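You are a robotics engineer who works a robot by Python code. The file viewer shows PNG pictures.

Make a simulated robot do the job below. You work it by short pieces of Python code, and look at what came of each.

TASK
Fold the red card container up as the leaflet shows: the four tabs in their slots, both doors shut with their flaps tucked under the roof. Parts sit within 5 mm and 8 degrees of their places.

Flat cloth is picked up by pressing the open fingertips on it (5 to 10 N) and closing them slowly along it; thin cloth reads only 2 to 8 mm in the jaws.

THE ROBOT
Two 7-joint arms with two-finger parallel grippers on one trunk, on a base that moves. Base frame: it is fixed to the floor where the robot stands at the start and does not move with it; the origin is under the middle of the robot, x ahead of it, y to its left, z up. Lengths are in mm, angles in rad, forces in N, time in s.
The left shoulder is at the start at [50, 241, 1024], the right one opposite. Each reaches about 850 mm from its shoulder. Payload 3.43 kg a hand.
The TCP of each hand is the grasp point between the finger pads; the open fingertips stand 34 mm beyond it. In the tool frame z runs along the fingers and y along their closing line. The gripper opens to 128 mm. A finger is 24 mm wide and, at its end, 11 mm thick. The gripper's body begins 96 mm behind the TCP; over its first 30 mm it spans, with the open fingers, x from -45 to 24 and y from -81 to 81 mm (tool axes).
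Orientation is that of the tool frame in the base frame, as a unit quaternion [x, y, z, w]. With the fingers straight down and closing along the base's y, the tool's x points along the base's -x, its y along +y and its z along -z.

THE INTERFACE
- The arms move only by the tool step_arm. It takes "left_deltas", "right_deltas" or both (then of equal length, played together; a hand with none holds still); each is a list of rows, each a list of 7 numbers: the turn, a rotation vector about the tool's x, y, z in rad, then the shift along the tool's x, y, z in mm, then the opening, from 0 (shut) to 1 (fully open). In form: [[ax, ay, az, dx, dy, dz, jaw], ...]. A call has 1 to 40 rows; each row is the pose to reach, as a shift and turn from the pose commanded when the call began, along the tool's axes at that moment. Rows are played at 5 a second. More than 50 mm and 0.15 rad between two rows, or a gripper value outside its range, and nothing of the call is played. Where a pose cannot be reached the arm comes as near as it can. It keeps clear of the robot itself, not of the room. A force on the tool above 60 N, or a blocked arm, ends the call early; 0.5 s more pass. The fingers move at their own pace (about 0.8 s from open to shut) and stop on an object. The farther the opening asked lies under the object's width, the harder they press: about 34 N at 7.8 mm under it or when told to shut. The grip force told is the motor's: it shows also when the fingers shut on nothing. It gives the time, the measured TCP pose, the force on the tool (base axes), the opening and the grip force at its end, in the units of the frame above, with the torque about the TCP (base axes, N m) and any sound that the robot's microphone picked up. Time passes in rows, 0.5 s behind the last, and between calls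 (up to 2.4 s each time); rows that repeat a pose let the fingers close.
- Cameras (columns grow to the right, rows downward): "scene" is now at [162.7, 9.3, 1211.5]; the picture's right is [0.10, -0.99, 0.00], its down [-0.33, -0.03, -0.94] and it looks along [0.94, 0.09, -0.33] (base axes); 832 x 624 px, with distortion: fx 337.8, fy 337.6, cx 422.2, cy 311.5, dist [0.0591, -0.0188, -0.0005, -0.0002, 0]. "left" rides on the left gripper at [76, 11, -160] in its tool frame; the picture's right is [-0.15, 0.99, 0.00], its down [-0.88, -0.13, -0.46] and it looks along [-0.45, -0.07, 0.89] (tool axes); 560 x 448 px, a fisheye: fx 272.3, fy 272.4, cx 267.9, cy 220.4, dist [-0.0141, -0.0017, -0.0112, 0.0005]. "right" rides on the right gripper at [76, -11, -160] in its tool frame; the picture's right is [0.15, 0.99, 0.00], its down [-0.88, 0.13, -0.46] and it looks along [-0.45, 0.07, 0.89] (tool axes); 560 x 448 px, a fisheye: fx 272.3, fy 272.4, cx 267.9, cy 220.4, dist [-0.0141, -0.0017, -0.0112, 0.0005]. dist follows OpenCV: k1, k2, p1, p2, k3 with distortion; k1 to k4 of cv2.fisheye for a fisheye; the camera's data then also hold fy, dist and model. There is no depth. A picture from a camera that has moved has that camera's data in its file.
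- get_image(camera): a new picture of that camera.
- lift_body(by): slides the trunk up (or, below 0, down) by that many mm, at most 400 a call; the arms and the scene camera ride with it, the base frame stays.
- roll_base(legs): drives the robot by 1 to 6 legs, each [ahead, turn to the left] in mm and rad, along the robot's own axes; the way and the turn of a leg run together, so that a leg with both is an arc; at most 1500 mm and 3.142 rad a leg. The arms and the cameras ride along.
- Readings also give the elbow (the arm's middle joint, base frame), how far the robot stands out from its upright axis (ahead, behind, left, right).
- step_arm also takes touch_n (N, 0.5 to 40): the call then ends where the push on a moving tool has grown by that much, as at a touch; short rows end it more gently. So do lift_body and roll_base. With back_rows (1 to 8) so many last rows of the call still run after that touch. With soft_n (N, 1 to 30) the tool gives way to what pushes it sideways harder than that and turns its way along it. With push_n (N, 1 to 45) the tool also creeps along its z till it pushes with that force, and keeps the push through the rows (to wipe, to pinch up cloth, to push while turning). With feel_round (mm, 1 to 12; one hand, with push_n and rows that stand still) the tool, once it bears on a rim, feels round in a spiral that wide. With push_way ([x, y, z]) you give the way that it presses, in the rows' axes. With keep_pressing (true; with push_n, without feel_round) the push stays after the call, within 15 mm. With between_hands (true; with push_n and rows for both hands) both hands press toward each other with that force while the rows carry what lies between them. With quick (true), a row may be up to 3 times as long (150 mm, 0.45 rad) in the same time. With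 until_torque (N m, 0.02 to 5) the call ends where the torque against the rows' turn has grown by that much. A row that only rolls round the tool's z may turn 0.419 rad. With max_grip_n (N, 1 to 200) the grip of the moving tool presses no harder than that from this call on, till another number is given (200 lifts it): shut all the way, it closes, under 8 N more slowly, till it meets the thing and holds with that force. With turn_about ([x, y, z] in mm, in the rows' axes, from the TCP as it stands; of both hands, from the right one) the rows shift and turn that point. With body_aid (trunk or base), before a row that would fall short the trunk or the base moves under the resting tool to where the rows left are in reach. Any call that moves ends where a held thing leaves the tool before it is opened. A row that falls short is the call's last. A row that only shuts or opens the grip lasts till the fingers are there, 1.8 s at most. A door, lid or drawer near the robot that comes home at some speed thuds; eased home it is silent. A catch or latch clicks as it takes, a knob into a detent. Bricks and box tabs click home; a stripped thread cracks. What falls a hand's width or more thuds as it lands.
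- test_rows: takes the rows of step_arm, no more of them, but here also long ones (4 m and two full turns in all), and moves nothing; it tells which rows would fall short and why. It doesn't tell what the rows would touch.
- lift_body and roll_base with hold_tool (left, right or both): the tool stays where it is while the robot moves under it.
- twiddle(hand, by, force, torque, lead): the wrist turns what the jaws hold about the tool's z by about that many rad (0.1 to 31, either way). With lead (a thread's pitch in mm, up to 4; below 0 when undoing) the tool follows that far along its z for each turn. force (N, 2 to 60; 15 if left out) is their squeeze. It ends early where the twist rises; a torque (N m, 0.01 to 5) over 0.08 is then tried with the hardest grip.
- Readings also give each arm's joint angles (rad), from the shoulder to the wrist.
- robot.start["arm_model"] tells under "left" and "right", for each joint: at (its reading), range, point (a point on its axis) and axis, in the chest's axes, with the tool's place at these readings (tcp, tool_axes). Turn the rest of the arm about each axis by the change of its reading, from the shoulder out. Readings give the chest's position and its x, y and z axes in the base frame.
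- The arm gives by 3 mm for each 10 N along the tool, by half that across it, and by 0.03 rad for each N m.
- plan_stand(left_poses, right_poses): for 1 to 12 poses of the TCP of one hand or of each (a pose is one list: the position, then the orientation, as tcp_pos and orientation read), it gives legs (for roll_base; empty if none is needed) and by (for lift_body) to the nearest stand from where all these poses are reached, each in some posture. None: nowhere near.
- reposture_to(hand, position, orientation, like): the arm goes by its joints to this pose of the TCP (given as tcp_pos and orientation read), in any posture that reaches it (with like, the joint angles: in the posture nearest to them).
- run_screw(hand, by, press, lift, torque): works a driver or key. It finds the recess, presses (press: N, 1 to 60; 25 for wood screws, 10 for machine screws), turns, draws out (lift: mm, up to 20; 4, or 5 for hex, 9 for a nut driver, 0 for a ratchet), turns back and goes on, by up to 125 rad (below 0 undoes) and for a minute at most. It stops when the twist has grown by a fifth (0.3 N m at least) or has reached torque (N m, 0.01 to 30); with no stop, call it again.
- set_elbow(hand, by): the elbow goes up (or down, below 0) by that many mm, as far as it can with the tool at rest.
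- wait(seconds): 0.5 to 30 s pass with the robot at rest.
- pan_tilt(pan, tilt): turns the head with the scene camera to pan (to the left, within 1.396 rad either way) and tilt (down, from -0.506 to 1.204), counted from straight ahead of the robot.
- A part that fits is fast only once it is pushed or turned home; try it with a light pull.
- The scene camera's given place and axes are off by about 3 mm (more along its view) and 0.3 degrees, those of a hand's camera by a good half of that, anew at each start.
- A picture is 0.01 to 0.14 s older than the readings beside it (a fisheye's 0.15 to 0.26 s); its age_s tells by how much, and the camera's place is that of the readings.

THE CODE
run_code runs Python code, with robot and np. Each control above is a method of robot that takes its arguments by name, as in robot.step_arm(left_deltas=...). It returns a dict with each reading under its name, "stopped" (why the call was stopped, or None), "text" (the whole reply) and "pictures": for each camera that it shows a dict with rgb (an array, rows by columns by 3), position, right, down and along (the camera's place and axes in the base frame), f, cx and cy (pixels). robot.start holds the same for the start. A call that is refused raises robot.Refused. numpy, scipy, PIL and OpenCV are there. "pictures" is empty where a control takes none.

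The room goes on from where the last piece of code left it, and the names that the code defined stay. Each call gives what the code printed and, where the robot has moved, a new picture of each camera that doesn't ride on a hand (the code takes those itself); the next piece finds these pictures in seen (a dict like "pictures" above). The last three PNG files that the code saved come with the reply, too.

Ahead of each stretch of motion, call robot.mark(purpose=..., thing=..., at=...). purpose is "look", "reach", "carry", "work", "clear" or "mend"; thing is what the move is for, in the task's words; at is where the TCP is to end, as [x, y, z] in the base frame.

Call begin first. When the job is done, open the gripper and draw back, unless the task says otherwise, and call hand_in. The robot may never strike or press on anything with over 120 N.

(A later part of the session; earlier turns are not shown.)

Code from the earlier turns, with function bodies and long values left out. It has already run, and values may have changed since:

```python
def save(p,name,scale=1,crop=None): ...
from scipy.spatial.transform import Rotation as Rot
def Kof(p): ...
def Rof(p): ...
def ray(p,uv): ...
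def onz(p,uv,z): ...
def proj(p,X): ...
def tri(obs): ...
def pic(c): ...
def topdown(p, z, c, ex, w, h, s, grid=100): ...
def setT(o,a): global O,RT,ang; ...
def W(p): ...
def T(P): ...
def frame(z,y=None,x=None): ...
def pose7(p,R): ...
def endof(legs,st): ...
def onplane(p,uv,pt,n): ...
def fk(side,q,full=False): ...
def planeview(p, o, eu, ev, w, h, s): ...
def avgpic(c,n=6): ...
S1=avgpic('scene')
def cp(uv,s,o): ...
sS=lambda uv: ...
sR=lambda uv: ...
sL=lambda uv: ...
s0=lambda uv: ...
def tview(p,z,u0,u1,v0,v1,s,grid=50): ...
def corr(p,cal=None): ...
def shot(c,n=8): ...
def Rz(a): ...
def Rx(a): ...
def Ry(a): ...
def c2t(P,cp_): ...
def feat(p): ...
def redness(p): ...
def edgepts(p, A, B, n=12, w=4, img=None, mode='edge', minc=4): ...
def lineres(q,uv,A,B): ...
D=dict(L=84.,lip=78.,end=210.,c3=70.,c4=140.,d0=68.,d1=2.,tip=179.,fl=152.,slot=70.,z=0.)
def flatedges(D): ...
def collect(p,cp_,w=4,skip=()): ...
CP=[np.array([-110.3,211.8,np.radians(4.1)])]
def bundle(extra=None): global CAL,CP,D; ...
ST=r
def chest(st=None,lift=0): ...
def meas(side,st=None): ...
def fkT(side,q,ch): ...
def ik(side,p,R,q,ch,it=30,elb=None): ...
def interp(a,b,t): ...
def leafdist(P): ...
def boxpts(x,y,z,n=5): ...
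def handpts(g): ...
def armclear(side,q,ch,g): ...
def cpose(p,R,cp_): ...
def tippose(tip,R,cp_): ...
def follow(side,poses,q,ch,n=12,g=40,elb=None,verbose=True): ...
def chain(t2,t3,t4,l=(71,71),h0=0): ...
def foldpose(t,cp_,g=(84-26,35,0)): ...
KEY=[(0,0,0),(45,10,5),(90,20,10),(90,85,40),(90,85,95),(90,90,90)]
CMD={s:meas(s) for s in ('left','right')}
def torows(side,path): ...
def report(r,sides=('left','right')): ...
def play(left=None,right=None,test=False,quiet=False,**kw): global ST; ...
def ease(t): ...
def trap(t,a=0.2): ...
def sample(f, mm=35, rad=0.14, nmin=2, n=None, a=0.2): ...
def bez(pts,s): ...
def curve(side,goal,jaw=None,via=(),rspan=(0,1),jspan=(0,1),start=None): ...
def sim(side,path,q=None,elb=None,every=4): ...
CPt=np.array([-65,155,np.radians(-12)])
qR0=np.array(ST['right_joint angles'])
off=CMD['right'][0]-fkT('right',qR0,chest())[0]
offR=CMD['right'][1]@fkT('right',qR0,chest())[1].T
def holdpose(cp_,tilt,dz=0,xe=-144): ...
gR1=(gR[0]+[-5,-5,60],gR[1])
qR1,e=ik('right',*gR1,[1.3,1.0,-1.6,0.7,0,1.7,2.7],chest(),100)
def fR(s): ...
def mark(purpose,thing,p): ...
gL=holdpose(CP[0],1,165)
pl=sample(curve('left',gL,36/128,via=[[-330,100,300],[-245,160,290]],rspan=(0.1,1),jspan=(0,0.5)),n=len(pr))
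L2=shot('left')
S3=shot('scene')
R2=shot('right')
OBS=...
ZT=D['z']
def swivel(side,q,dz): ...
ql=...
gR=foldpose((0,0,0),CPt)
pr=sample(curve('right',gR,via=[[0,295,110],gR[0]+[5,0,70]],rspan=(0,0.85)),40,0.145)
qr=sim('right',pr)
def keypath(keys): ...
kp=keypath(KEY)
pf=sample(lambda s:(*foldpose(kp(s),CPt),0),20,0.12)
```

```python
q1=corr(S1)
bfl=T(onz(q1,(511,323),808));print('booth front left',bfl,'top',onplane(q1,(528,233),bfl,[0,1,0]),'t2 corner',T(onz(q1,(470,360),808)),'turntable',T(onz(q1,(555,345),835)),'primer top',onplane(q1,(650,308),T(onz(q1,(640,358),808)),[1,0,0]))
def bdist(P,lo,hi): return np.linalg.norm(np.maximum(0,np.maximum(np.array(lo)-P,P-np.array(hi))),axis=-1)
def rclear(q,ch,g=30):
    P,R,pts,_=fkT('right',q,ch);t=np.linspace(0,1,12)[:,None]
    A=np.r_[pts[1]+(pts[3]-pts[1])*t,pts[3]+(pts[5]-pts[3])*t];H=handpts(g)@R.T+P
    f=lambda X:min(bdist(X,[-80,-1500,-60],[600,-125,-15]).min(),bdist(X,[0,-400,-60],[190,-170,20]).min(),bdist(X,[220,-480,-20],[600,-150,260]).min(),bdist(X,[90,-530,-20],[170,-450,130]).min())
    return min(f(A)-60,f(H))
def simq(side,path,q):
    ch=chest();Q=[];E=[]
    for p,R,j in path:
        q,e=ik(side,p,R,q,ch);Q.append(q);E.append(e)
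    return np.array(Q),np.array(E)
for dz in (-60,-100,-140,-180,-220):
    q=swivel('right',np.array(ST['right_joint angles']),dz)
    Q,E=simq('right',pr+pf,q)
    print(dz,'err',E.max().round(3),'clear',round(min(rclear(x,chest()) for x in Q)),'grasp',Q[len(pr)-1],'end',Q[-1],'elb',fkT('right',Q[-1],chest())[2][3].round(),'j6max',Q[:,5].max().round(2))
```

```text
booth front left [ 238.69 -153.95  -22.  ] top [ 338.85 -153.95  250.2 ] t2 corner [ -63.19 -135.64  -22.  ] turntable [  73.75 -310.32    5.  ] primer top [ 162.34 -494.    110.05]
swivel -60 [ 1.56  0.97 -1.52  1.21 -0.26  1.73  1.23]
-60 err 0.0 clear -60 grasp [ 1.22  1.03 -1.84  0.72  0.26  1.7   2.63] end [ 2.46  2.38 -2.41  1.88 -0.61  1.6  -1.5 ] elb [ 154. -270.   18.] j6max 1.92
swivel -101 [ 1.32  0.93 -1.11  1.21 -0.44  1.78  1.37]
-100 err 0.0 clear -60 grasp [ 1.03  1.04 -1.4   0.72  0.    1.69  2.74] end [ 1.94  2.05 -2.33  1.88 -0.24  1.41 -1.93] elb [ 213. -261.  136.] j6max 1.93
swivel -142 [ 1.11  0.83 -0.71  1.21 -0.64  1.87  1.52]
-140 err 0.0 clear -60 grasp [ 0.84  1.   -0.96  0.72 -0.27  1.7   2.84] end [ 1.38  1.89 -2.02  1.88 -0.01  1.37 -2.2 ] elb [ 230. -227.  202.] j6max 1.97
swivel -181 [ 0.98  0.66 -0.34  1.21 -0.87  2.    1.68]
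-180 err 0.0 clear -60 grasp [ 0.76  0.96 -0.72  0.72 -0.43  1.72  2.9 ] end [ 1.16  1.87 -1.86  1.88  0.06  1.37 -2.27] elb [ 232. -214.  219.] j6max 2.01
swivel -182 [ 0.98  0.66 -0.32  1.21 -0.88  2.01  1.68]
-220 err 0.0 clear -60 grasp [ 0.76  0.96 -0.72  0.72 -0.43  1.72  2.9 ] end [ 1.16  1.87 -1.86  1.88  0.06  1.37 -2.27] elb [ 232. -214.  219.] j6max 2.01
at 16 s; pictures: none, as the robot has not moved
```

```python
from scipy.spatial import cKDTree
pts=[]
for z in np.arange(-22,255,8):
    u0=min(339,235+0.385*(z+22))
    for u in np.arange(u0,470,8): pts+=[[u,-152,z],[u,-465,z]]
for u in np.arange(339,470,8):
    for v in np.arange(-465,-150,8): pts.append([u,v,252])
BOOTH=cKDTree(np.array(pts))
def rclear(q,ch,g=30):
    P,R,pts,_=fkT('right',q,ch);t=np.linspace(0,1,12)[:,None]
    A=np.r_[pts[1]+(pts[3]-pts[1])*t,pts[3]+(pts[5]-pts[3])*t];rad=np.r_[np.full(12,62),np.linspace(62,42,12)]
    f=lambda X:np.min([bdist(X,[-70,-1500,-60],[600,-130,-20]),bdist(X,[-10,-400,-60],[170,-220,12]),BOOTH.query(X)[0],bdist(X,[130,-530,-20],[200,-460,115])],0)
    return min((f(A)-rad).min(),f(handpts(g)@R.T+P).min())
ST0=ST
import io,contextlib
for lift,yaw,u0,v0 in ((0,-12,-65,155),(40,-14,-65,150),(80,-20,-65,150),(110,-25,-65,150)):
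    ST=dict(ST0);ST['chest position']=list(np.array(ST0['chest position'])+[0,0,lift])
    cp_=np.array([u0,v0,np.radians(yaw)]);g_=foldpose((0,0,0),cp_)
    s_=(CMD['right'][0]+[0,0,lift],CMD['right'][1],0.28)
    pr=sample(curve('right',g_,via=[g_[0]+[-50,-10,120],g_[0]+[5,0,70]],rspan=(0,0.85),start=s_),40,0.145)
    pf=sample(lambda s:(*foldpose(kp(s),cp_),0),20,0.12)
    for dz in (0,-100,-140,-175):
        with contextlib.redirect_stdout(io.StringIO()):
            q=swivel('right',np.array(ST['right_joint angles']),dz) if dz else np.array(ST['right_joint angles'])
        Q,E=simq('right',pr+pf,q);cl=[rclear(x,chest()) for x in Q]
        print(lift,yaw,dz,'err',E.max().round(3),'clear',round(min(cl)),'at',np.argmin(cl)-len(pr),'endclr',round(cl[-1]),'grasp',Q[len(pr)-1],'end',Q[-1],'elb',fkT('right',Q[-1],chest())[2][3].round(),'j6max',Q[:,5].max().round(2))
    s_=(CMD['left'][0]+[0,0,lift],CMD['left'][1],0.28)
    for dz in (0,60,90):
        with contextlib.redirect_stdout(io.StringIO()):
            q=swivel('left',np.array(ST['left_joint angles']),dz) if dz else np.array(ST['left_joint angles'])
        Q,E=simq('left',sample(curve('left',holdpose(CP[0],1),start=s_))+[(*holdpose(cp_,10),0.28)],q)
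        print('    left',dz,np.min([armclear('left',x,chest(),36) for x in Q],0).round(),Q[-1])
ST=ST0
```

```text
0 -12 0 err 0.0 clear -62 at 26 endclr -62 grasp [ 1.45  0.95 -2.44  0.72  0.64  1.77  2.49] end [ 2.68  2.57 -2.35  1.88 -0.77  1.77 -1.3 ] elb [ 111. -246.  -37.] j6max 1.99
0 -12 -100 err 0.0 clear -2 at 42 endclr -2 grasp [ 1.03  1.04 -1.4   0.72  0.    1.69  2.74] end [ 1.93  2.04 -2.33  1.88 -0.24  1.4  -1.93] elb [ 213. -261.  137.] j6max 1.96
0 -12 -140 err 0.0 clear 6 at 42 endclr 6 grasp [ 0.84  1.   -0.95  0.72 -0.27  1.7   2.85] end [ 1.38  1.89 -2.01  1.88 -0.    1.37 -2.2 ] elb [ 230. -226.  203.] j6max 2.0
0 -12 -175 err 0.0 clear 7 at 42 endclr 7 grasp [ 0.81  0.98 -0.88  0.72 -0.32  1.71  2.87] end [ 1.3   1.88 -1.96  1.88  0.02  1.37 -2.23] elb [ 231. -222.  209.] j6max 2.01
    left 0 [-3.  2. 31.] [ 1.77  0.03 -1.56  1.64  1.8  -1.4  -0.19]
    left 60 [72. 32. 31.] [ 2.1  -0.02 -1.89  1.64  2.17 -1.08 -0.33]
    left 90 [122.  50.  31.] [ 2.28 -0.1  -2.07  1.64  2.43 -0.93 -0.49]
40 -14 0 err 0.0 clear -60 at 41 endclr -60 grasp [ 1.32  0.93 -2.41  0.65  0.69  1.78  2.43] end [ 2.57  2.57 -2.42  1.84 -0.78  1.71 -1.48] elb [ 111. -271.   14.] j6max 1.99
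40 -14 -100 err 0.0 clear 8 at 42 endclr 8 grasp [ 0.93  1.   -1.39  0.65  0.03  1.7   2.65] end [ 1.75  1.95 -2.4   1.84 -0.12  1.35 -2.19] elb [ 224. -242.  202.] j6max 1.96
40 -14 -140 err 0.0 clear 19 at 42 endclr 19 grasp [ 0.76  0.96 -0.94  0.65 -0.27  1.71  2.76] end [ 1.12  1.81 -1.98  1.84  0.11  1.35 -2.44] elb [ 235. -198.  252.] j6max 1.99
40 -14 -175 err 0.0 clear 21 at 42 endclr 21 grasp [ 0.73  0.95 -0.83  0.65 -0.34  1.72  2.79] end [ 1.    1.8  -1.88  1.84  0.13  1.35 -2.47] elb [ 236. -191.  257.] j6max 2.01
    left 0 [ 4.  5. 31.] [ 1.71  0.03 -1.63  1.66  1.74 -1.33 -0.22]
    left 60 [81. 33. 31.] [ 2.04 -0.05 -1.95  1.66  2.11 -1.01 -0.35]
    left 90 [131.  51.  31.] [ 2.21 -0.13 -2.12  1.66  2.38 -0.85 -0.5 ]
80 -20 0 err 0.0 clear -6 at 42 endclr -6 grasp [ 1.2   0.96 -2.4   0.67  0.76  1.73  2.33] end [ 2.41  2.57 -2.5   1.84 -0.75  1.55 -1.69] elb [ 110. -305.   76.] j6max 1.98
80 -20 -100 err 0.0 clear 21 at 42 endclr 21 grasp [ 0.8   1.03 -1.38  0.67  0.11  1.63  2.55] end [ 1.59  1.86 -2.5   1.84  0.06  1.25 -2.49] elb [ 230. -222.  257.] j6max 1.94
80 -20 -140 err 0.0 clear 33 at 42 endclr 33 grasp [ 0.62  0.99 -0.91  0.67 -0.2   1.64  2.66] end [ 0.86  1.73 -1.93  1.84  0.28  1.28 -2.7 ] elb [ 238. -173.  290.] j6max 1.97
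80 -20 -175 err 0.0 clear 28 at 8 endclr 35 grasp [ 0.54  0.94 -0.67  0.67 -0.37  1.66  2.72] end [ 0.66  1.72 -1.76  1.84  0.31  1.29 -2.74] elb [ 238. -165.  295.] j6max 2.01
    left 0 [10. -2. 31.] [ 1.64  0.01 -1.69  1.59  1.7  -1.29 -0.38]
    left 60 [81. 23. 31.] [ 1.94 -0.07 -2.    1.59  2.06 -0.99 -0.49]
    left 90 [126.  40.  31.] [ 2.09 -0.16 -2.16  1.59  2.32 -0.83 -0.63]
110 -25 0 err 0.019 clear 19 at 42 endclr 19 grasp [ 1.11  0.98 -2.38  0.69  0.83  1.7   2.26] end [ 2.3   2.57 -2.57  1.85 -0.72  1.43 -1.83] elb [ 110. -325.  123.] j6max 1.98
110 -25 -100 err 0.0 clear 30 at 39 endclr 34 grasp [ 0.7   1.04 -1.36  0.69  0.19  1.59  2.47] end [ 1.27  1.7  -2.43  1.84  0.33  1.22 -2.82] elb [ 238. -176.  299.] j6max 1.93
110 -25 -140 err 0.0 clear 30 at 39 endclr 34 grasp [ 0.51  1.   -0.88  0.69 -0.13  1.58  2.58] end [ 0.57  1.66 -1.8   1.84  0.43  1.26 -2.91] elb [ 239. -152.  308.] j6max 1.96
110 -25 -175 err 0.0 clear -55 at 42 endclr -55 grasp [ 0.4   0.93 -0.54  0.69 -0.38  1.61  2.67] end [-0.39  0.1   0.92  1.84 -1.16  1.95 -1.47] elb [ -21. -254.   16.] j6max 2.01
    left 0 [17. -7. 31.] [ 1.59 -0.01 -1.73  1.51  1.69 -1.26 -0.53]
    left 60 [82. 18. 31.] [ 1.86 -0.1  -2.03  1.51  2.03 -0.98 -0.62]
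    left 90 [122.  34.  31.] [ 2.   -0.18 -2.19  1.51  2.28 -0.84 -0.74]
at 16 s; pictures: none, as the robot has not moved
```

```python
mark('reach','red card container (door 8 and wall 4)',holdpose(CP[0],1)[0])
ST=robot.lift_body(by=80,hold_tool='both');report(ST)
CPt=np.array([-65,150,np.radians(-19)])
for dz in (50,70,90):
    q=swivel('left',np.array(ST['left_joint angles']),dz)
    Q,E=simq('left',sample(curve('left',holdpose(CP[0],1)))+[(*holdpose(CPt,10),0.28)],q)
    print('    left',dz,np.min([armclear('left',x,chest(),36) for x in Q],0).round(),Q[-1])
g_=foldpose((0,0,0),CPt)
pr=sample(curve('right',g_,via=[g_[0]+[-50,-10,120],g_[0]+[5,0,70]],rspan=(0,0.85)),40,0.145)
pf=sample(lambda s:(*foldpose(kp(s),CPt),0),20,0.12)
for dz in (-80,-110,-130,-150):
    q=swivel('right',np.array(ST['right_joint angles']),dz)
    Q,E=simq('right',pr+pf,q);cl=[rclear(x,chest()) for x in Q]
    print(dz,'err',E.max().round(3),'clear',round(min(cl)),'at',np.argmin(cl)-len(pr),'grasp',Q[len(pr)-1],'end',Q[-1],'elb',fkT('right',Q[-1],chest())[2][3].round(),'j6max',Q[:,5].max().round(2))
```

```text
left p [-234.43  170.8   190.  ] err [ 2.05  1.44 -2.2 ] rot [0.19 0.24 0.03] F [-0.06  0.44 -0.4 ] M [ 0.02  0.   -0.03] w 36.1 gf 0.0
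     q [1.967, -0.012, -1.518, 1.471, 1.957, -1.639, 0.0] elbow [-534.  125.  396.] [ 98. 108.  81.]
right p [-99.04 250.18 146.8 ] err [-1.16  0.2  -2.16] rot [ 0.14  0.27 -0.  ] F [ 0.39 -0.58  0.2 ] M [-0.02  0.01  0.  ] w 35.3 gf 0.0
     q [1.766, 0.885, -2.173, 1.18, 0.009, 1.66, 0.834] elbow [155.  62. 306.] 
stopped None ['time_s: 18.0'] chest z 1104.1
swivel 54 [ 2.18 -0.03 -1.76  1.47  2.2  -1.44 -0.11]
    left 50 [59. 17. 31.] [ 1.86 -0.04 -1.91  1.6   1.94 -1.07 -0.42]
swivel 71 [ 2.26 -0.04 -1.84  1.47  2.29 -1.38 -0.16]
    left 70 [78. 23. 31.] [ 1.93 -0.07 -1.98  1.6   2.03 -1.   -0.45]
swivel 93 [ 2.36 -0.08 -1.96  1.47  2.44 -1.3  -0.24]
    left 90 [106.  33.  31.] [ 2.03 -0.12 -2.08  1.6   2.18 -0.9  -0.52]
swivel -81 [ 1.28  0.94 -1.33  1.18 -0.41  1.72  1.14]
-80 err 0.0 clear 19 at 42 grasp [ 0.89  1.01 -1.55  0.63  0.2   1.67  2.52] end [ 1.75  1.91 -2.57  1.83 -0.03  1.27 -2.39] elb [ 224. -235.  241.] j6max 1.98
swivel -111 [ 1.12  0.9  -1.03  1.18 -0.56  1.77  1.24]
-110 err 0.0 clear 27 at 42 grasp [ 0.76  1.   -1.22  0.63 -0.01  1.66  2.6 ] end [ 1.27  1.77 -2.26  1.83  0.17  1.28 -2.6 ] elb [ 235. -192.  276.] j6max 1.99
swivel -132 [ 1.01  0.85 -0.82  1.18 -0.67  1.82  1.31]
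-130 err 0.0 clear 32 at 42 grasp [ 0.67  0.97 -0.98  0.63 -0.17  1.67  2.65] end [ 0.93  1.73 -1.98  1.83  0.25  1.3  -2.67] elb [ 237. -175.  287.] j6max 2.01
swivel -152 [ 0.93  0.78 -0.63  1.18 -0.78  1.88  1.38]
-150 err 0.0 clear 32 at 42 grasp [ 0.67  0.97 -0.98  0.63 -0.17  1.67  2.65] end [ 0.93  1.73 -1.98  1.83  0.25  1.3  -2.67] elb [ 237. -175.  287.] j6max 2.01
at 18 s; pictures: scene
```

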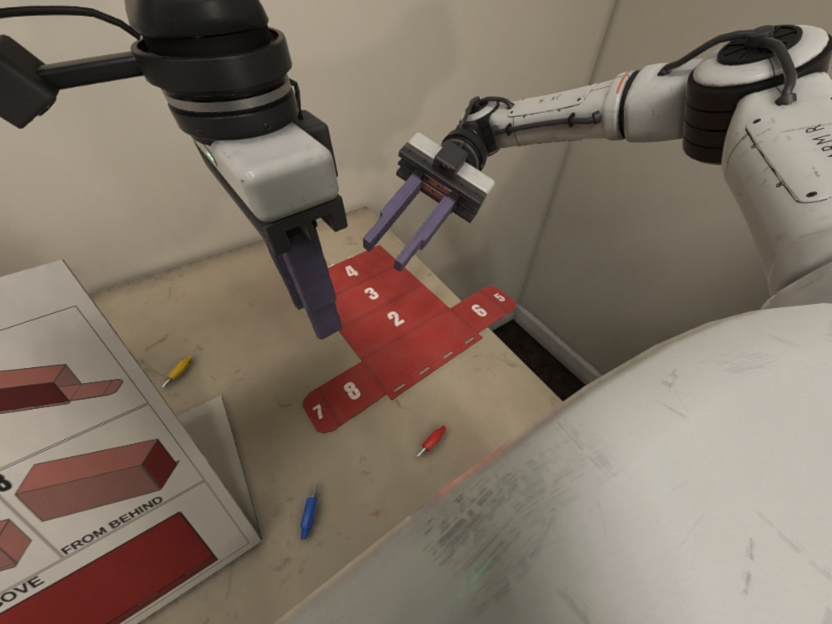

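```python
S4=shot('scene');OBS+=[(S4,0,collect(S4,CP[0],3))]
p,R=meas('left');q4=corr(S4)
print('cam housing',((onplane(q4,[(0,38),(0,115),(20,128),(12,34)],p+R@[0,0,0],R[:,1])-p)@R).round())
ST=robot.set_elbow(hand='left',by=90);report(ST,['left'])
ST=robot.set_elbow(hand='right',by=-115);report(ST,['right'])
for s in CMD: CMD[s]=meas(s)
g_=foldpose((0,0,0),CPt,g=(84-23,35,0))
pr=sample(curve('right',g_,via=[g_[0]+[-55,-10,115],g_[0]+[3,0,70]],rspan=(0,0.85)),40,0.145)
pl=sample(curve('left',holdpose(CP[0],1,12)),n=len(pr))
Q,E=simq('left',pl,ST['left_joint angles']);c=np.min([armclear('left',x,chest(),36) for x in Q],0);print(c)
sim('right',pr)
assert c.min()>25
r=play(pl,pr)
L3=shot('left');S5=shot('scene');R3=shot('right');save(L3,'a.png',2);save(R3,'b.png',2)
```

```text
cam housing [[  76.   -0. -189.]
 [  93.   -0. -165.]
 [  90.   -0. -159.]
 [  72.    0. -190.]]
left p [-235.07  169.41  191.  ] err [ 1.41  0.05 -1.2 ] rot [0.29 0.28 0.03] F [0.17 0.47 0.3 ] M [ 0.    0.   -0.01] w 36.1 gf 0.1
     q [2.337, -0.072, -1.934, 1.47, 2.4, -1.323, -0.22] elbow [-519.   70.  479.] [201. 153.  82.]
stopped None ['time_s: 19.1'] chest z 1104.3
right p [-98.95 249.88 147.3 ] err [-1.08 -0.1  -1.66] rot [0.07 0.21 0.07] F [ 0.14 -0.03 -0.6 ] M [ 0.01 -0.   -0.02] w 35.3 gf 0.0
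     q [1.124, 0.902, -1.038, 1.182, -0.552, 1.772, 1.237] elbow [159.  44. 194.] 
stopped None ['time_s: 21.2'] chest z 1103.9
[137.14  53.49  30.47]
0 [-96. 251. 146.] [ 1.12  0.9  -1.04  1.17 -0.54  1.78  1.24] e0.000 elb [157.  44. 194.]  zmin 118.0
4 [-33. 263. 123.] [ 1.07  0.9  -1.09  0.89 -0.4   1.92  1.48] e0.000 elb [156.  39. 183.]  zmin 107.0
8 [ 24. 275.  92.] [ 1.    0.89 -1.14  0.62 -0.23  1.99  1.85] e0.000 elb [154.  34. 167.]  zmin 68.0
12 [ 62. 282.  57.] [ 0.88  0.96 -1.17  0.61 -0.09  1.86  2.27] e0.000 elb [169.   7. 158.]  zmin None
16 [ 81. 286.  15.] [ 0.77  1.08 -1.23  0.76  0.01  1.61  2.63] e0.000 elb [190. -27. 162.]  zmin None
18 [ 82. 286.  -9.] [ 0.77  0.99 -1.24  0.61 -0.    1.68  2.59] e0.000 elb [175. -13. 145.]  zmin None
min clr [383. 456. 250.]
left p [-238.07  169.94   38.8 ] err [-0.23 -0.17  0.62] rot [-0.06 -0.09 -0.04] F [-1.19  0.17  0.1 ] M [-0.   -0.01  0.  ] w 36.1 gf 0.0
     q [2.136, -0.157, -2.14, 1.606, 2.229, -0.976, -0.12] elbow [-493.  104.  424.] [138.  52.  29.]
right p [ 84.1  285.78  -8.3 ] err [ 1.65 -0.65  0.72] rot [0.02 0.29 0.09] F [0.08 0.06 0.3 ] M [ 0.03 -0.01 -0.04] w 35.3 gf 0.0
     q [0.759, 0.993, -1.215, 0.614, -0.014, 1.679, 2.599] elbow [177. -11. 144.] 
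stopped None ['time_s: 25.3', "left joints allow a turn about the tool's z of: [2.967, -0.698]", "right joints allow a turn about the tool's z of: [0.349, -5.76]"] chest z 1103.9
at 25 s; pictures: scene, a.png, b.png
```

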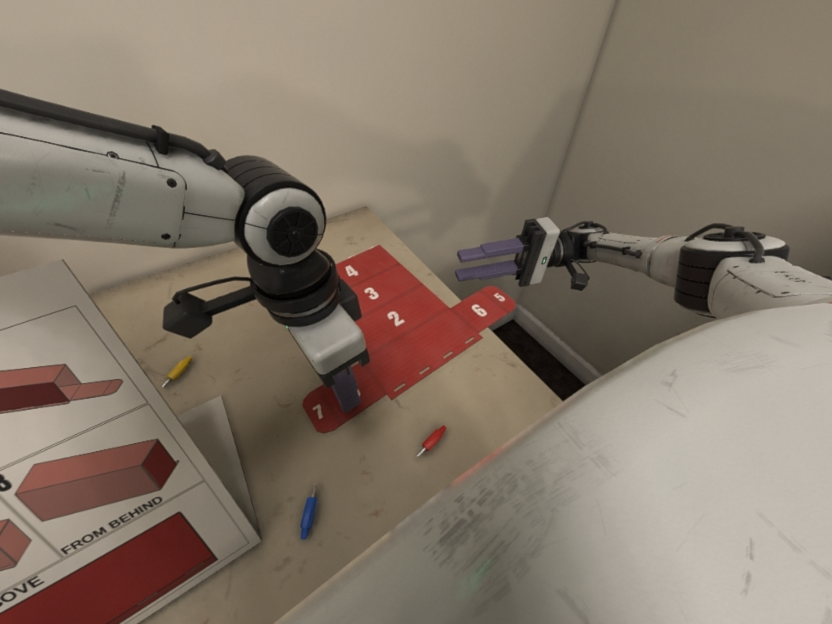

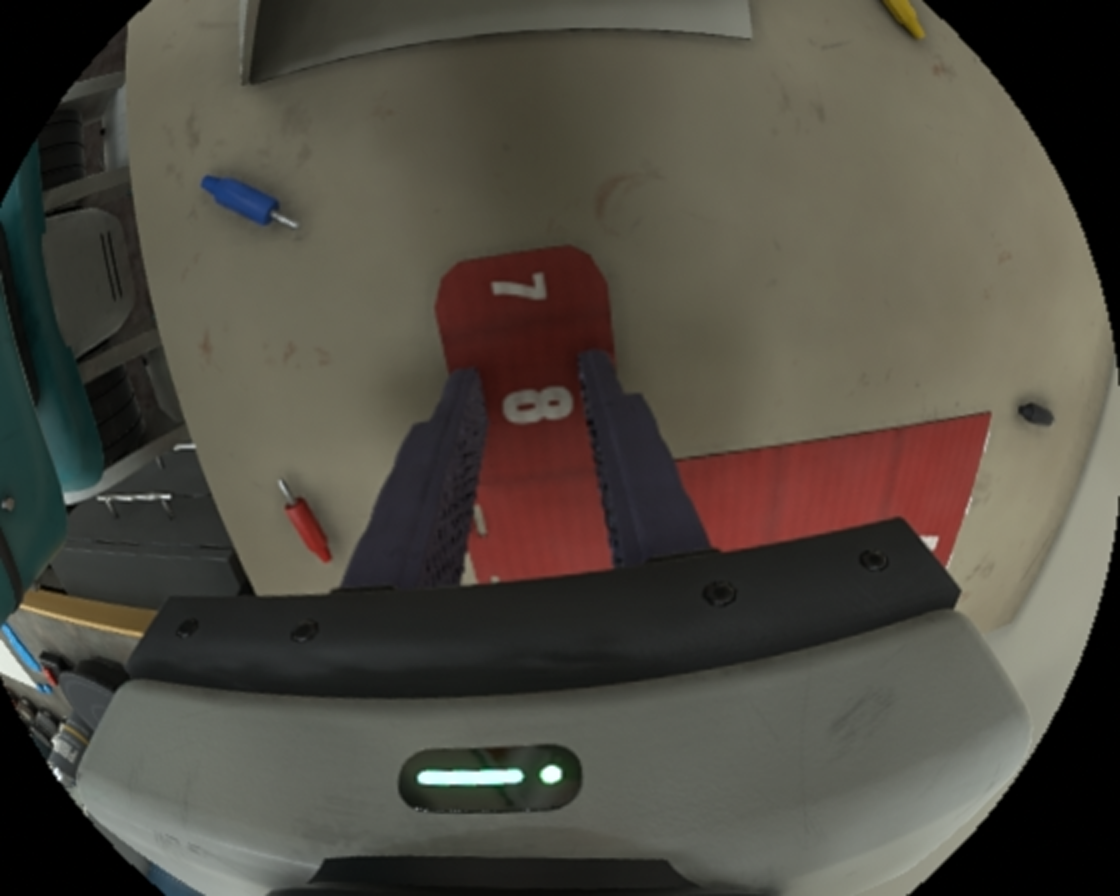

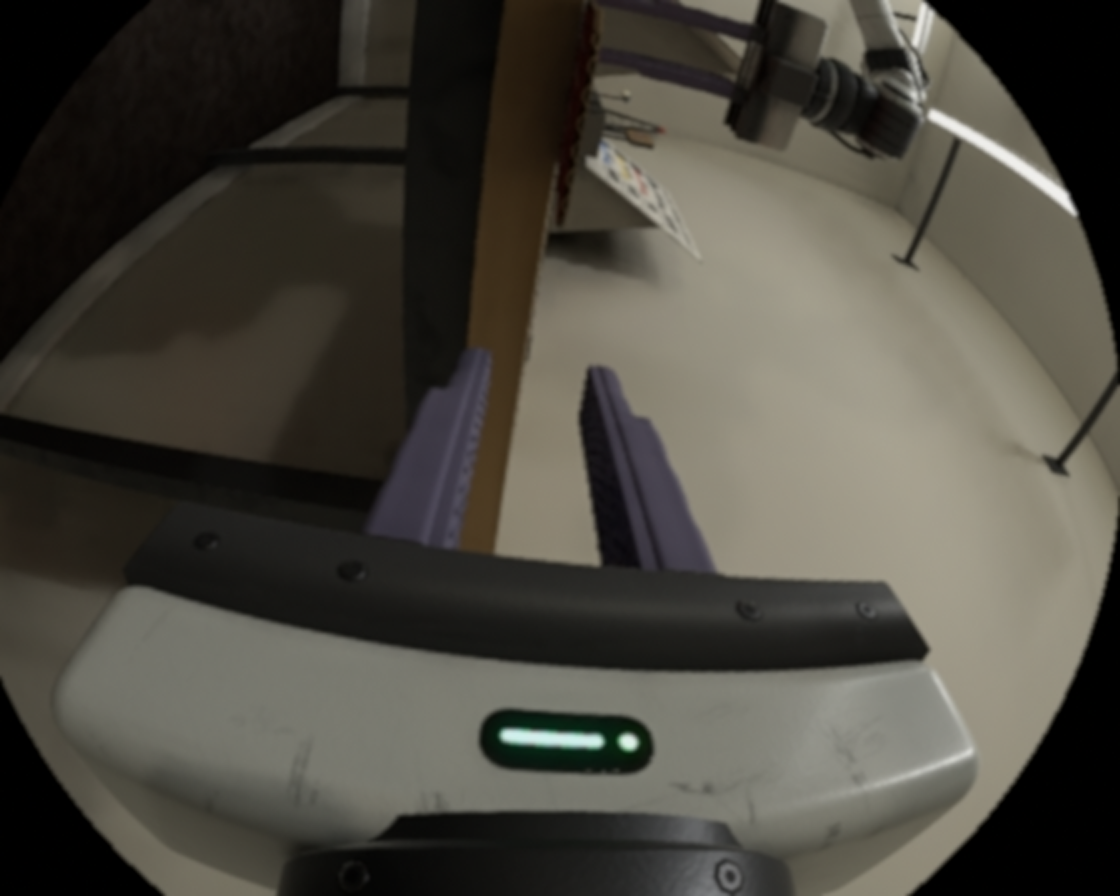

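```python
OBS+=[(L3,0,collect(L3,CP[0],4,skip=('lip','sideR','dfR','dbR','tipR','cfR','slot1','slot2','slot3','end','endr')))]
g=holdpose(CP[0],1,-6)
mark('reach','door 8 of the card',holdpose(CP[0],1)[0])
f=curve('left',g);path=[f(s) for s in [0.2,0.36,0.48,0.56,0.63,0.7,0.77,0.84,0.92,1]]
r=play(path,touch_n=3)
p,R=meas('left');print('tip',p+R@[12,0,34],p+R@[-12,0,34])
```

```text
left p [-237.93  170.99   25.1 ] err [0. 0. 0.] rot [0. 0. 0.] F [-0.03 -0.14  0.4 ] M [0.01 0.02 0.  ] w 36.1 gf 0.8
     q [2.079, -0.145, -2.119, 1.604, 2.152, -0.99, -0.08] elbow [-496.  113.  414.] [123.  45.  30.]
stopped stopped in row 8 (left hand): the force on the tool changed by as much as was asked; the commanded pose now lies on the row's line, as far along as the tool got ['time_s: 27.5', "left joints allow a turn about the tool's z of: [2.967, -1.047]", "stopped in row 8 (left hand): the force on the tool changed by as much as was asked; the commanded pose now lies on the row's line, as far along as the tool got"] chest z 1105.0
tip [-249.27  170.19   -9.12] [-225.34  171.94   -8.67]
at 27 s; pictures: scene
```

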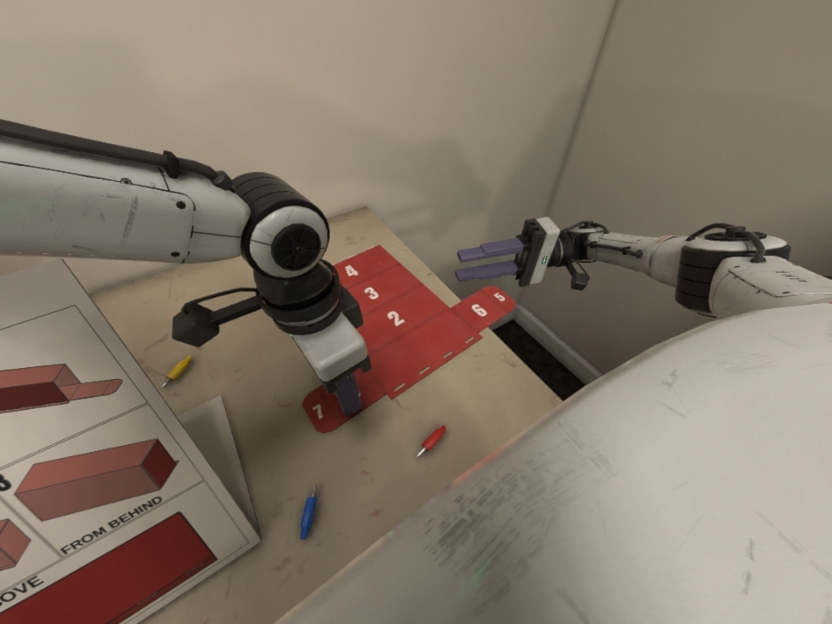

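```python
ZPRI=[-9,0.6];bundle();ZT=D['z']
p0,R0_=CMD['left'];h0=holdpose(CP[0],1);dp=p0-h0[0];print(dp)
def fS(s):
    yaw=CP[0][2]*(1-s)+CPt[2]*s
    c=c2t([-144,-35,0],CP[0])*(1-s)+c2t([-144,-35,0],CPt)*s-Rz(yaw)@[-144,-35,0]
    p,R=holdpose([c[0],c[1],yaw],1+8*s);return p+dp*[1-s,1-s,1],R,36/128
path=[fS(0)]*2+sample(fS,6,0.04);print(len(path))
mark('carry','red card container',path[-1][0])
r=play(path,push_n=6,push_way=[float(x) for x in R0_.T@[0,0,-1]],keep_pressing=True)
report(r,['right'])
L4=shot('left');S6=shot('scene');R4=shot('right');save(L4,'a.png',2);save(R4,'b.png',2)
```

```text
scene 0 218 med 0.07
right 0 180 med 0.14
left 0 130 med 0.15
scene 0 186 med 0.16
left 0 145 med 0.08
scene 0 197 med 0.07
right 0 77 med 0.12
scene 0 180 med 0.08
left 0 43 med 0.1
{'L': 84.6, 'lip': 78.5, 'end': 212.9, 'c3': 71.6, 'c4': 142.7, 'd0': 67.7, 'd1': 1.6, 'tip': 182.3, 'fl': 155.0, 'slot': 69.8, 'z': -8.5}
{'scene': (array([-0.19,  0.22, -0.06]), array([-0.85,  2.88,  4.75])), 'left': (array([-0.05,  0.03,  0.06]), array([1.43, 0.51, 3.68])), 'right': (array([-0.17,  0.06,  0.05]), array([ 0.6 ,  0.31, -2.69]))}
[(array([-108.22,  214.67]), np.float64(4.25))]
[-0.07  1.05 -0.64]
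16
left p [-206.15  161.51   26.6 ] err [0. 0. 0.] rot [0. 0. 0.] F [-2.22 -0.28  4.1 ] M [0.03 0.12 0.  ] w 36.1 gf 0.0
     q [1.958, -0.089, -2.009, 1.588, 2.07, -0.983, -0.459] elbow [-512.  131.  381.] [88. 30. 36.]
stopped None ['time_s: 31.0', "left joints allow a turn about the tool's z of: [2.618, -1.92]"] chest z 1105.1
right p [ 83.85 285.61  -8.  ] err [ 1.4  -0.82  1.02] rot [ 0.16  0.08 -0.01] F [ 0.03 -0.22  0.2 ] M [ 0.   -0.02  0.03] w 35.3 gf 0.1
     q [0.759, 0.997, -1.215, 0.621, -0.014, 1.676, 2.601] elbow [175. -15. 144.] 
stopped None ['time_s: 31.0', "left joints allow a turn about the tool's z of: [2.618, -1.92]"] chest z 1105.1
at 31 s; pictures: scene, a.png, b.png
```

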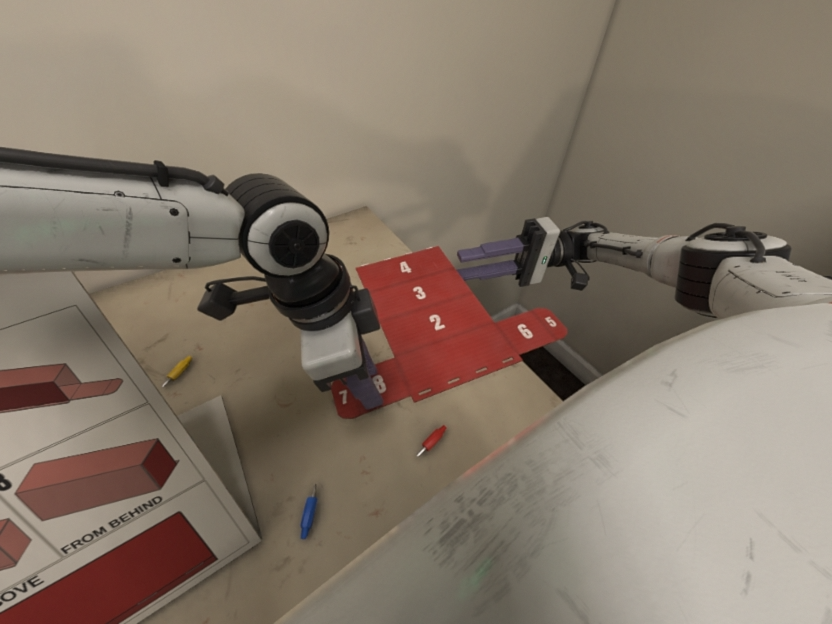

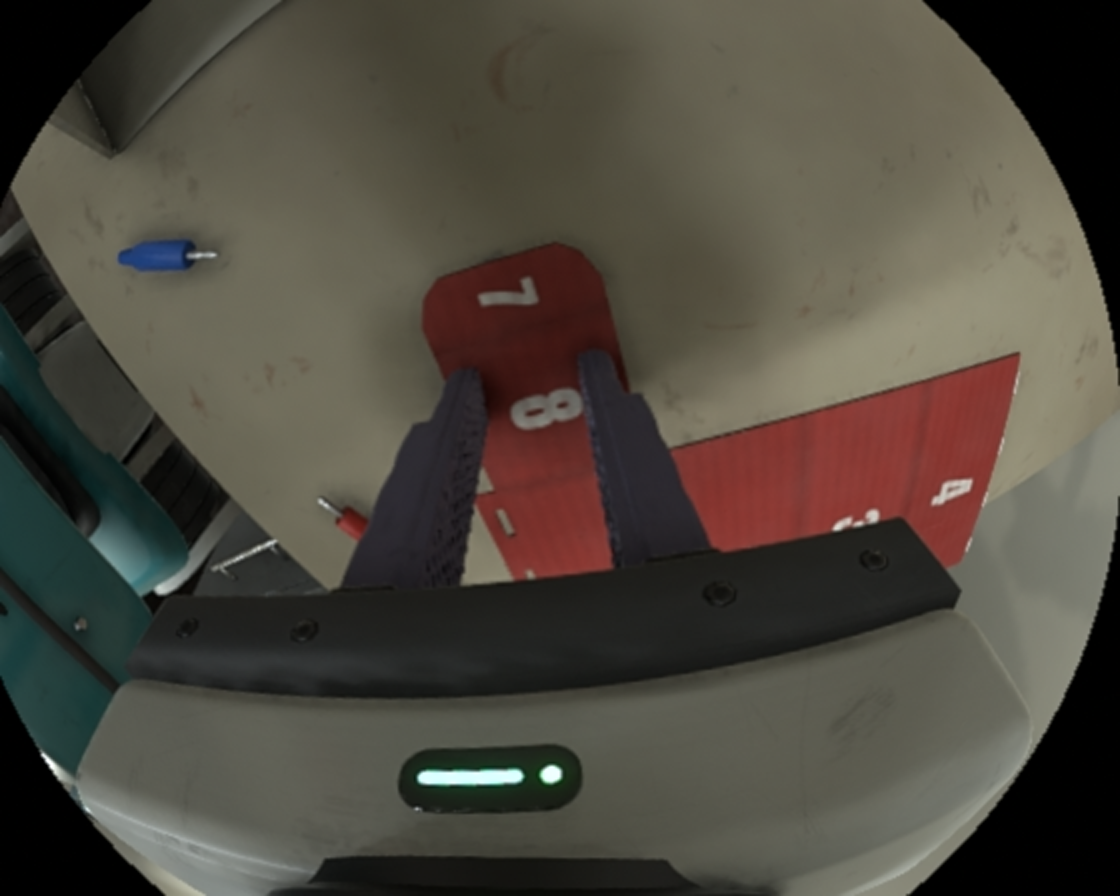

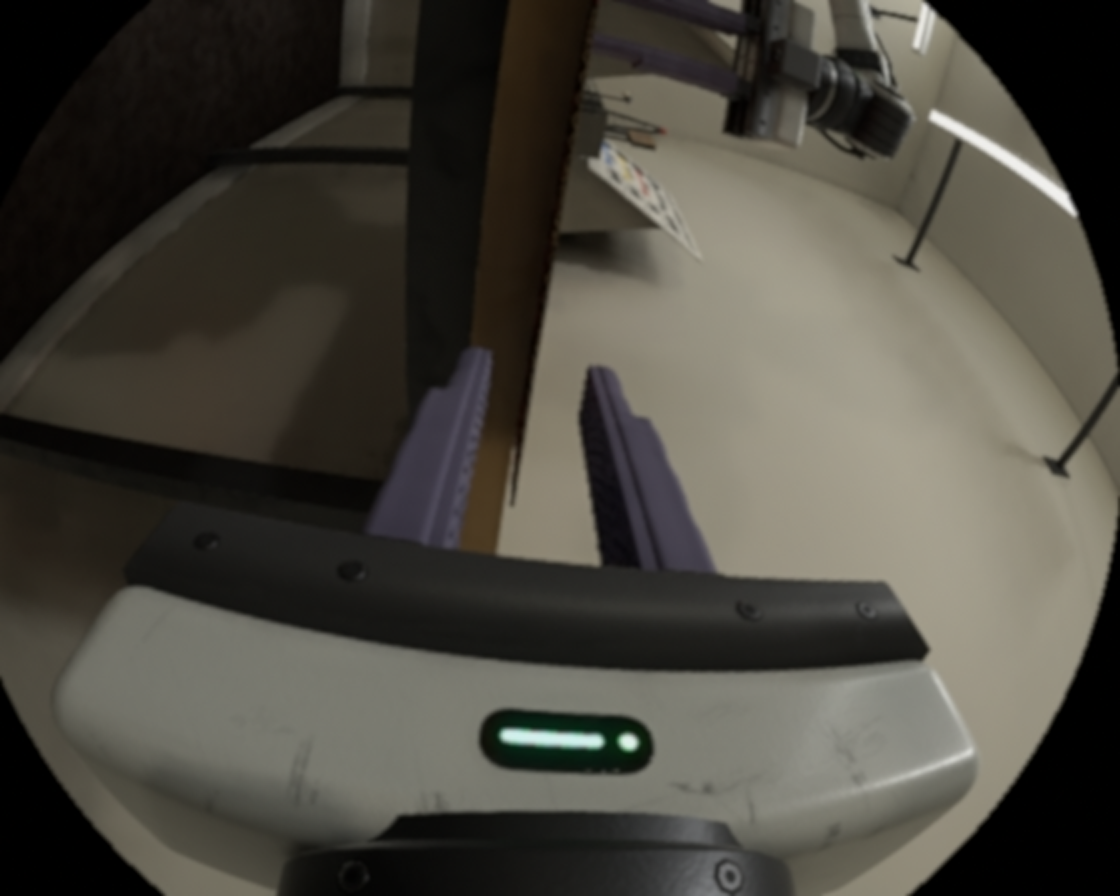

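```python
q6=corr(S6)
def fit2d(A,B):
    A=np.array(A)[:,:2];B=np.array(B)[:,:2];a_=A-A.mean(0);b_=B-B.mean(0)
    th=np.arctan2((a_[:,0]*b_[:,1]-a_[:,1]*b_[:,0]).sum(),(a_*b_).sum());t=B.mean(0)-Rz(th)[:2,:2]@A.mean(0);return np.array([*t,th])
B=T(onz(q6,[(414.5,402.5),(522.5,361),(439,246.5),(356,267.5)],830+ZT))
c1=fit2d([(-84.6,-78.5),(84.6,-78.5),(84.6,213),(-84.6,213)],B);print(c1[:2],np.degrees(c1[2]))
CP.append(c1)
OBS+=[(S6,1,collect(S6,c1,3)),(L4,1,collect(L4,c1,4,skip=('lip','sideR','dfR','dbR','tipR','cfR','slot1','slot2','slot3')))]
bundle();ZT=D['z']
def cview(p,cp_,z,x0,x1,y0,y1,s):
    R=Rz(cp_[2]);return planeview(corr(p),c2t([x0,y1,z],cp_),R[:,0],-R[:,1],x1-x0,y1-y0,s)
save(cview(S6,CP[1],ZT,-200,200,-100,230,3),'a.png')
save(cview(L4,CP[1],ZT,-190,-20,-90,20,8),'b.png')
save(cview(R2,CP[0],ZT,-20,130,-90,30,8),'c.png')
g_=foldpose((0,0,0),CP[1]);print(g_[0],CMD['right'][0],'tip corner',c2t([84-26,165,0],CP[1]))
pr=sample(curve('right',g_),20,0.1)
pf=sample(lambda s:(*foldpose(kp(s),CP[1]),0),20,0.12)
Q,E=simq('right',pr+pf,ST['right_joint angles']);cl=[rclear(x,chest()) for x in Q]
print('err',E.max().round(3),'clear',round(min(cl)),'at',np.argmin(cl)-len(pr),'grasp',Q[len(pr)-1],'end',Q[-1],'elb',fkT('right',Q[-1],chest())[2][3].round(),'j6max',Q[:,5].max().round(2))
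def t2c(P,cp_): return (np.array(P,float)-[cp_[0],cp_[1],0])@Rz(cp_[2])
p,R=meas('left');print('left hand xmax',t2c(handpts(36)@R.T+p,CP[1])[:,0].max())
```

```text
[-66.28 169.71] -10.815161320888869
scene 0 218 med 0.06
right 0 180 med 0.15
left 0 130 med 0.15
scene 0 186 med 0.16
left 0 145 med 0.12
scene 0 197 med 0.07
right 0 77 med 0.13
scene 0 180 med 0.11
left 0 43 med 0.22
scene 1 199 med 0.15
left 1 61 med 0.21
{'L': 84.5, 'lip': 78.3, 'end': 212.3, 'c3': 71.5, 'c4': 142.3, 'd0': 67.6, 'd1': 1.6, 'tip': 182.0, 'fl': 154.8, 'slot': 69.6, 'z': -8.5}
{'scene': (array([-0.18,  0.23, -0.1 ]), array([-1.25,  3.27,  5.54])), 'left': (array([-0.03,  0.03,  0.03]), array([1.14, 0.23, 4.62])), 'right': (array([-0.16,  0.09,  0.03]), array([ 0.72,  0.03, -1.8 ]))}
[(array([-108.68,  214.41]), np.float64(4.3)), (array([-66.2 , 171.56]), np.float64(-10.57))]
[ 56.71 328.68  -9.47] [ 82.45 286.43  -9.02] tip corner [ 21.08 323.12   0.  ]
err 0.1 clear 32 at 33 grasp [ 0.98  0.65 -1.08  0.07 -0.35  1.99  2.66] end [ 1.14  1.6  -2.05  1.64  0.15  1.41 -2.49] elb [ 238. -143.  264.] j6max 2.01
left hand xmax -92.3112069949257
at 31 s; pictures: a.png, b.png, c.png
```

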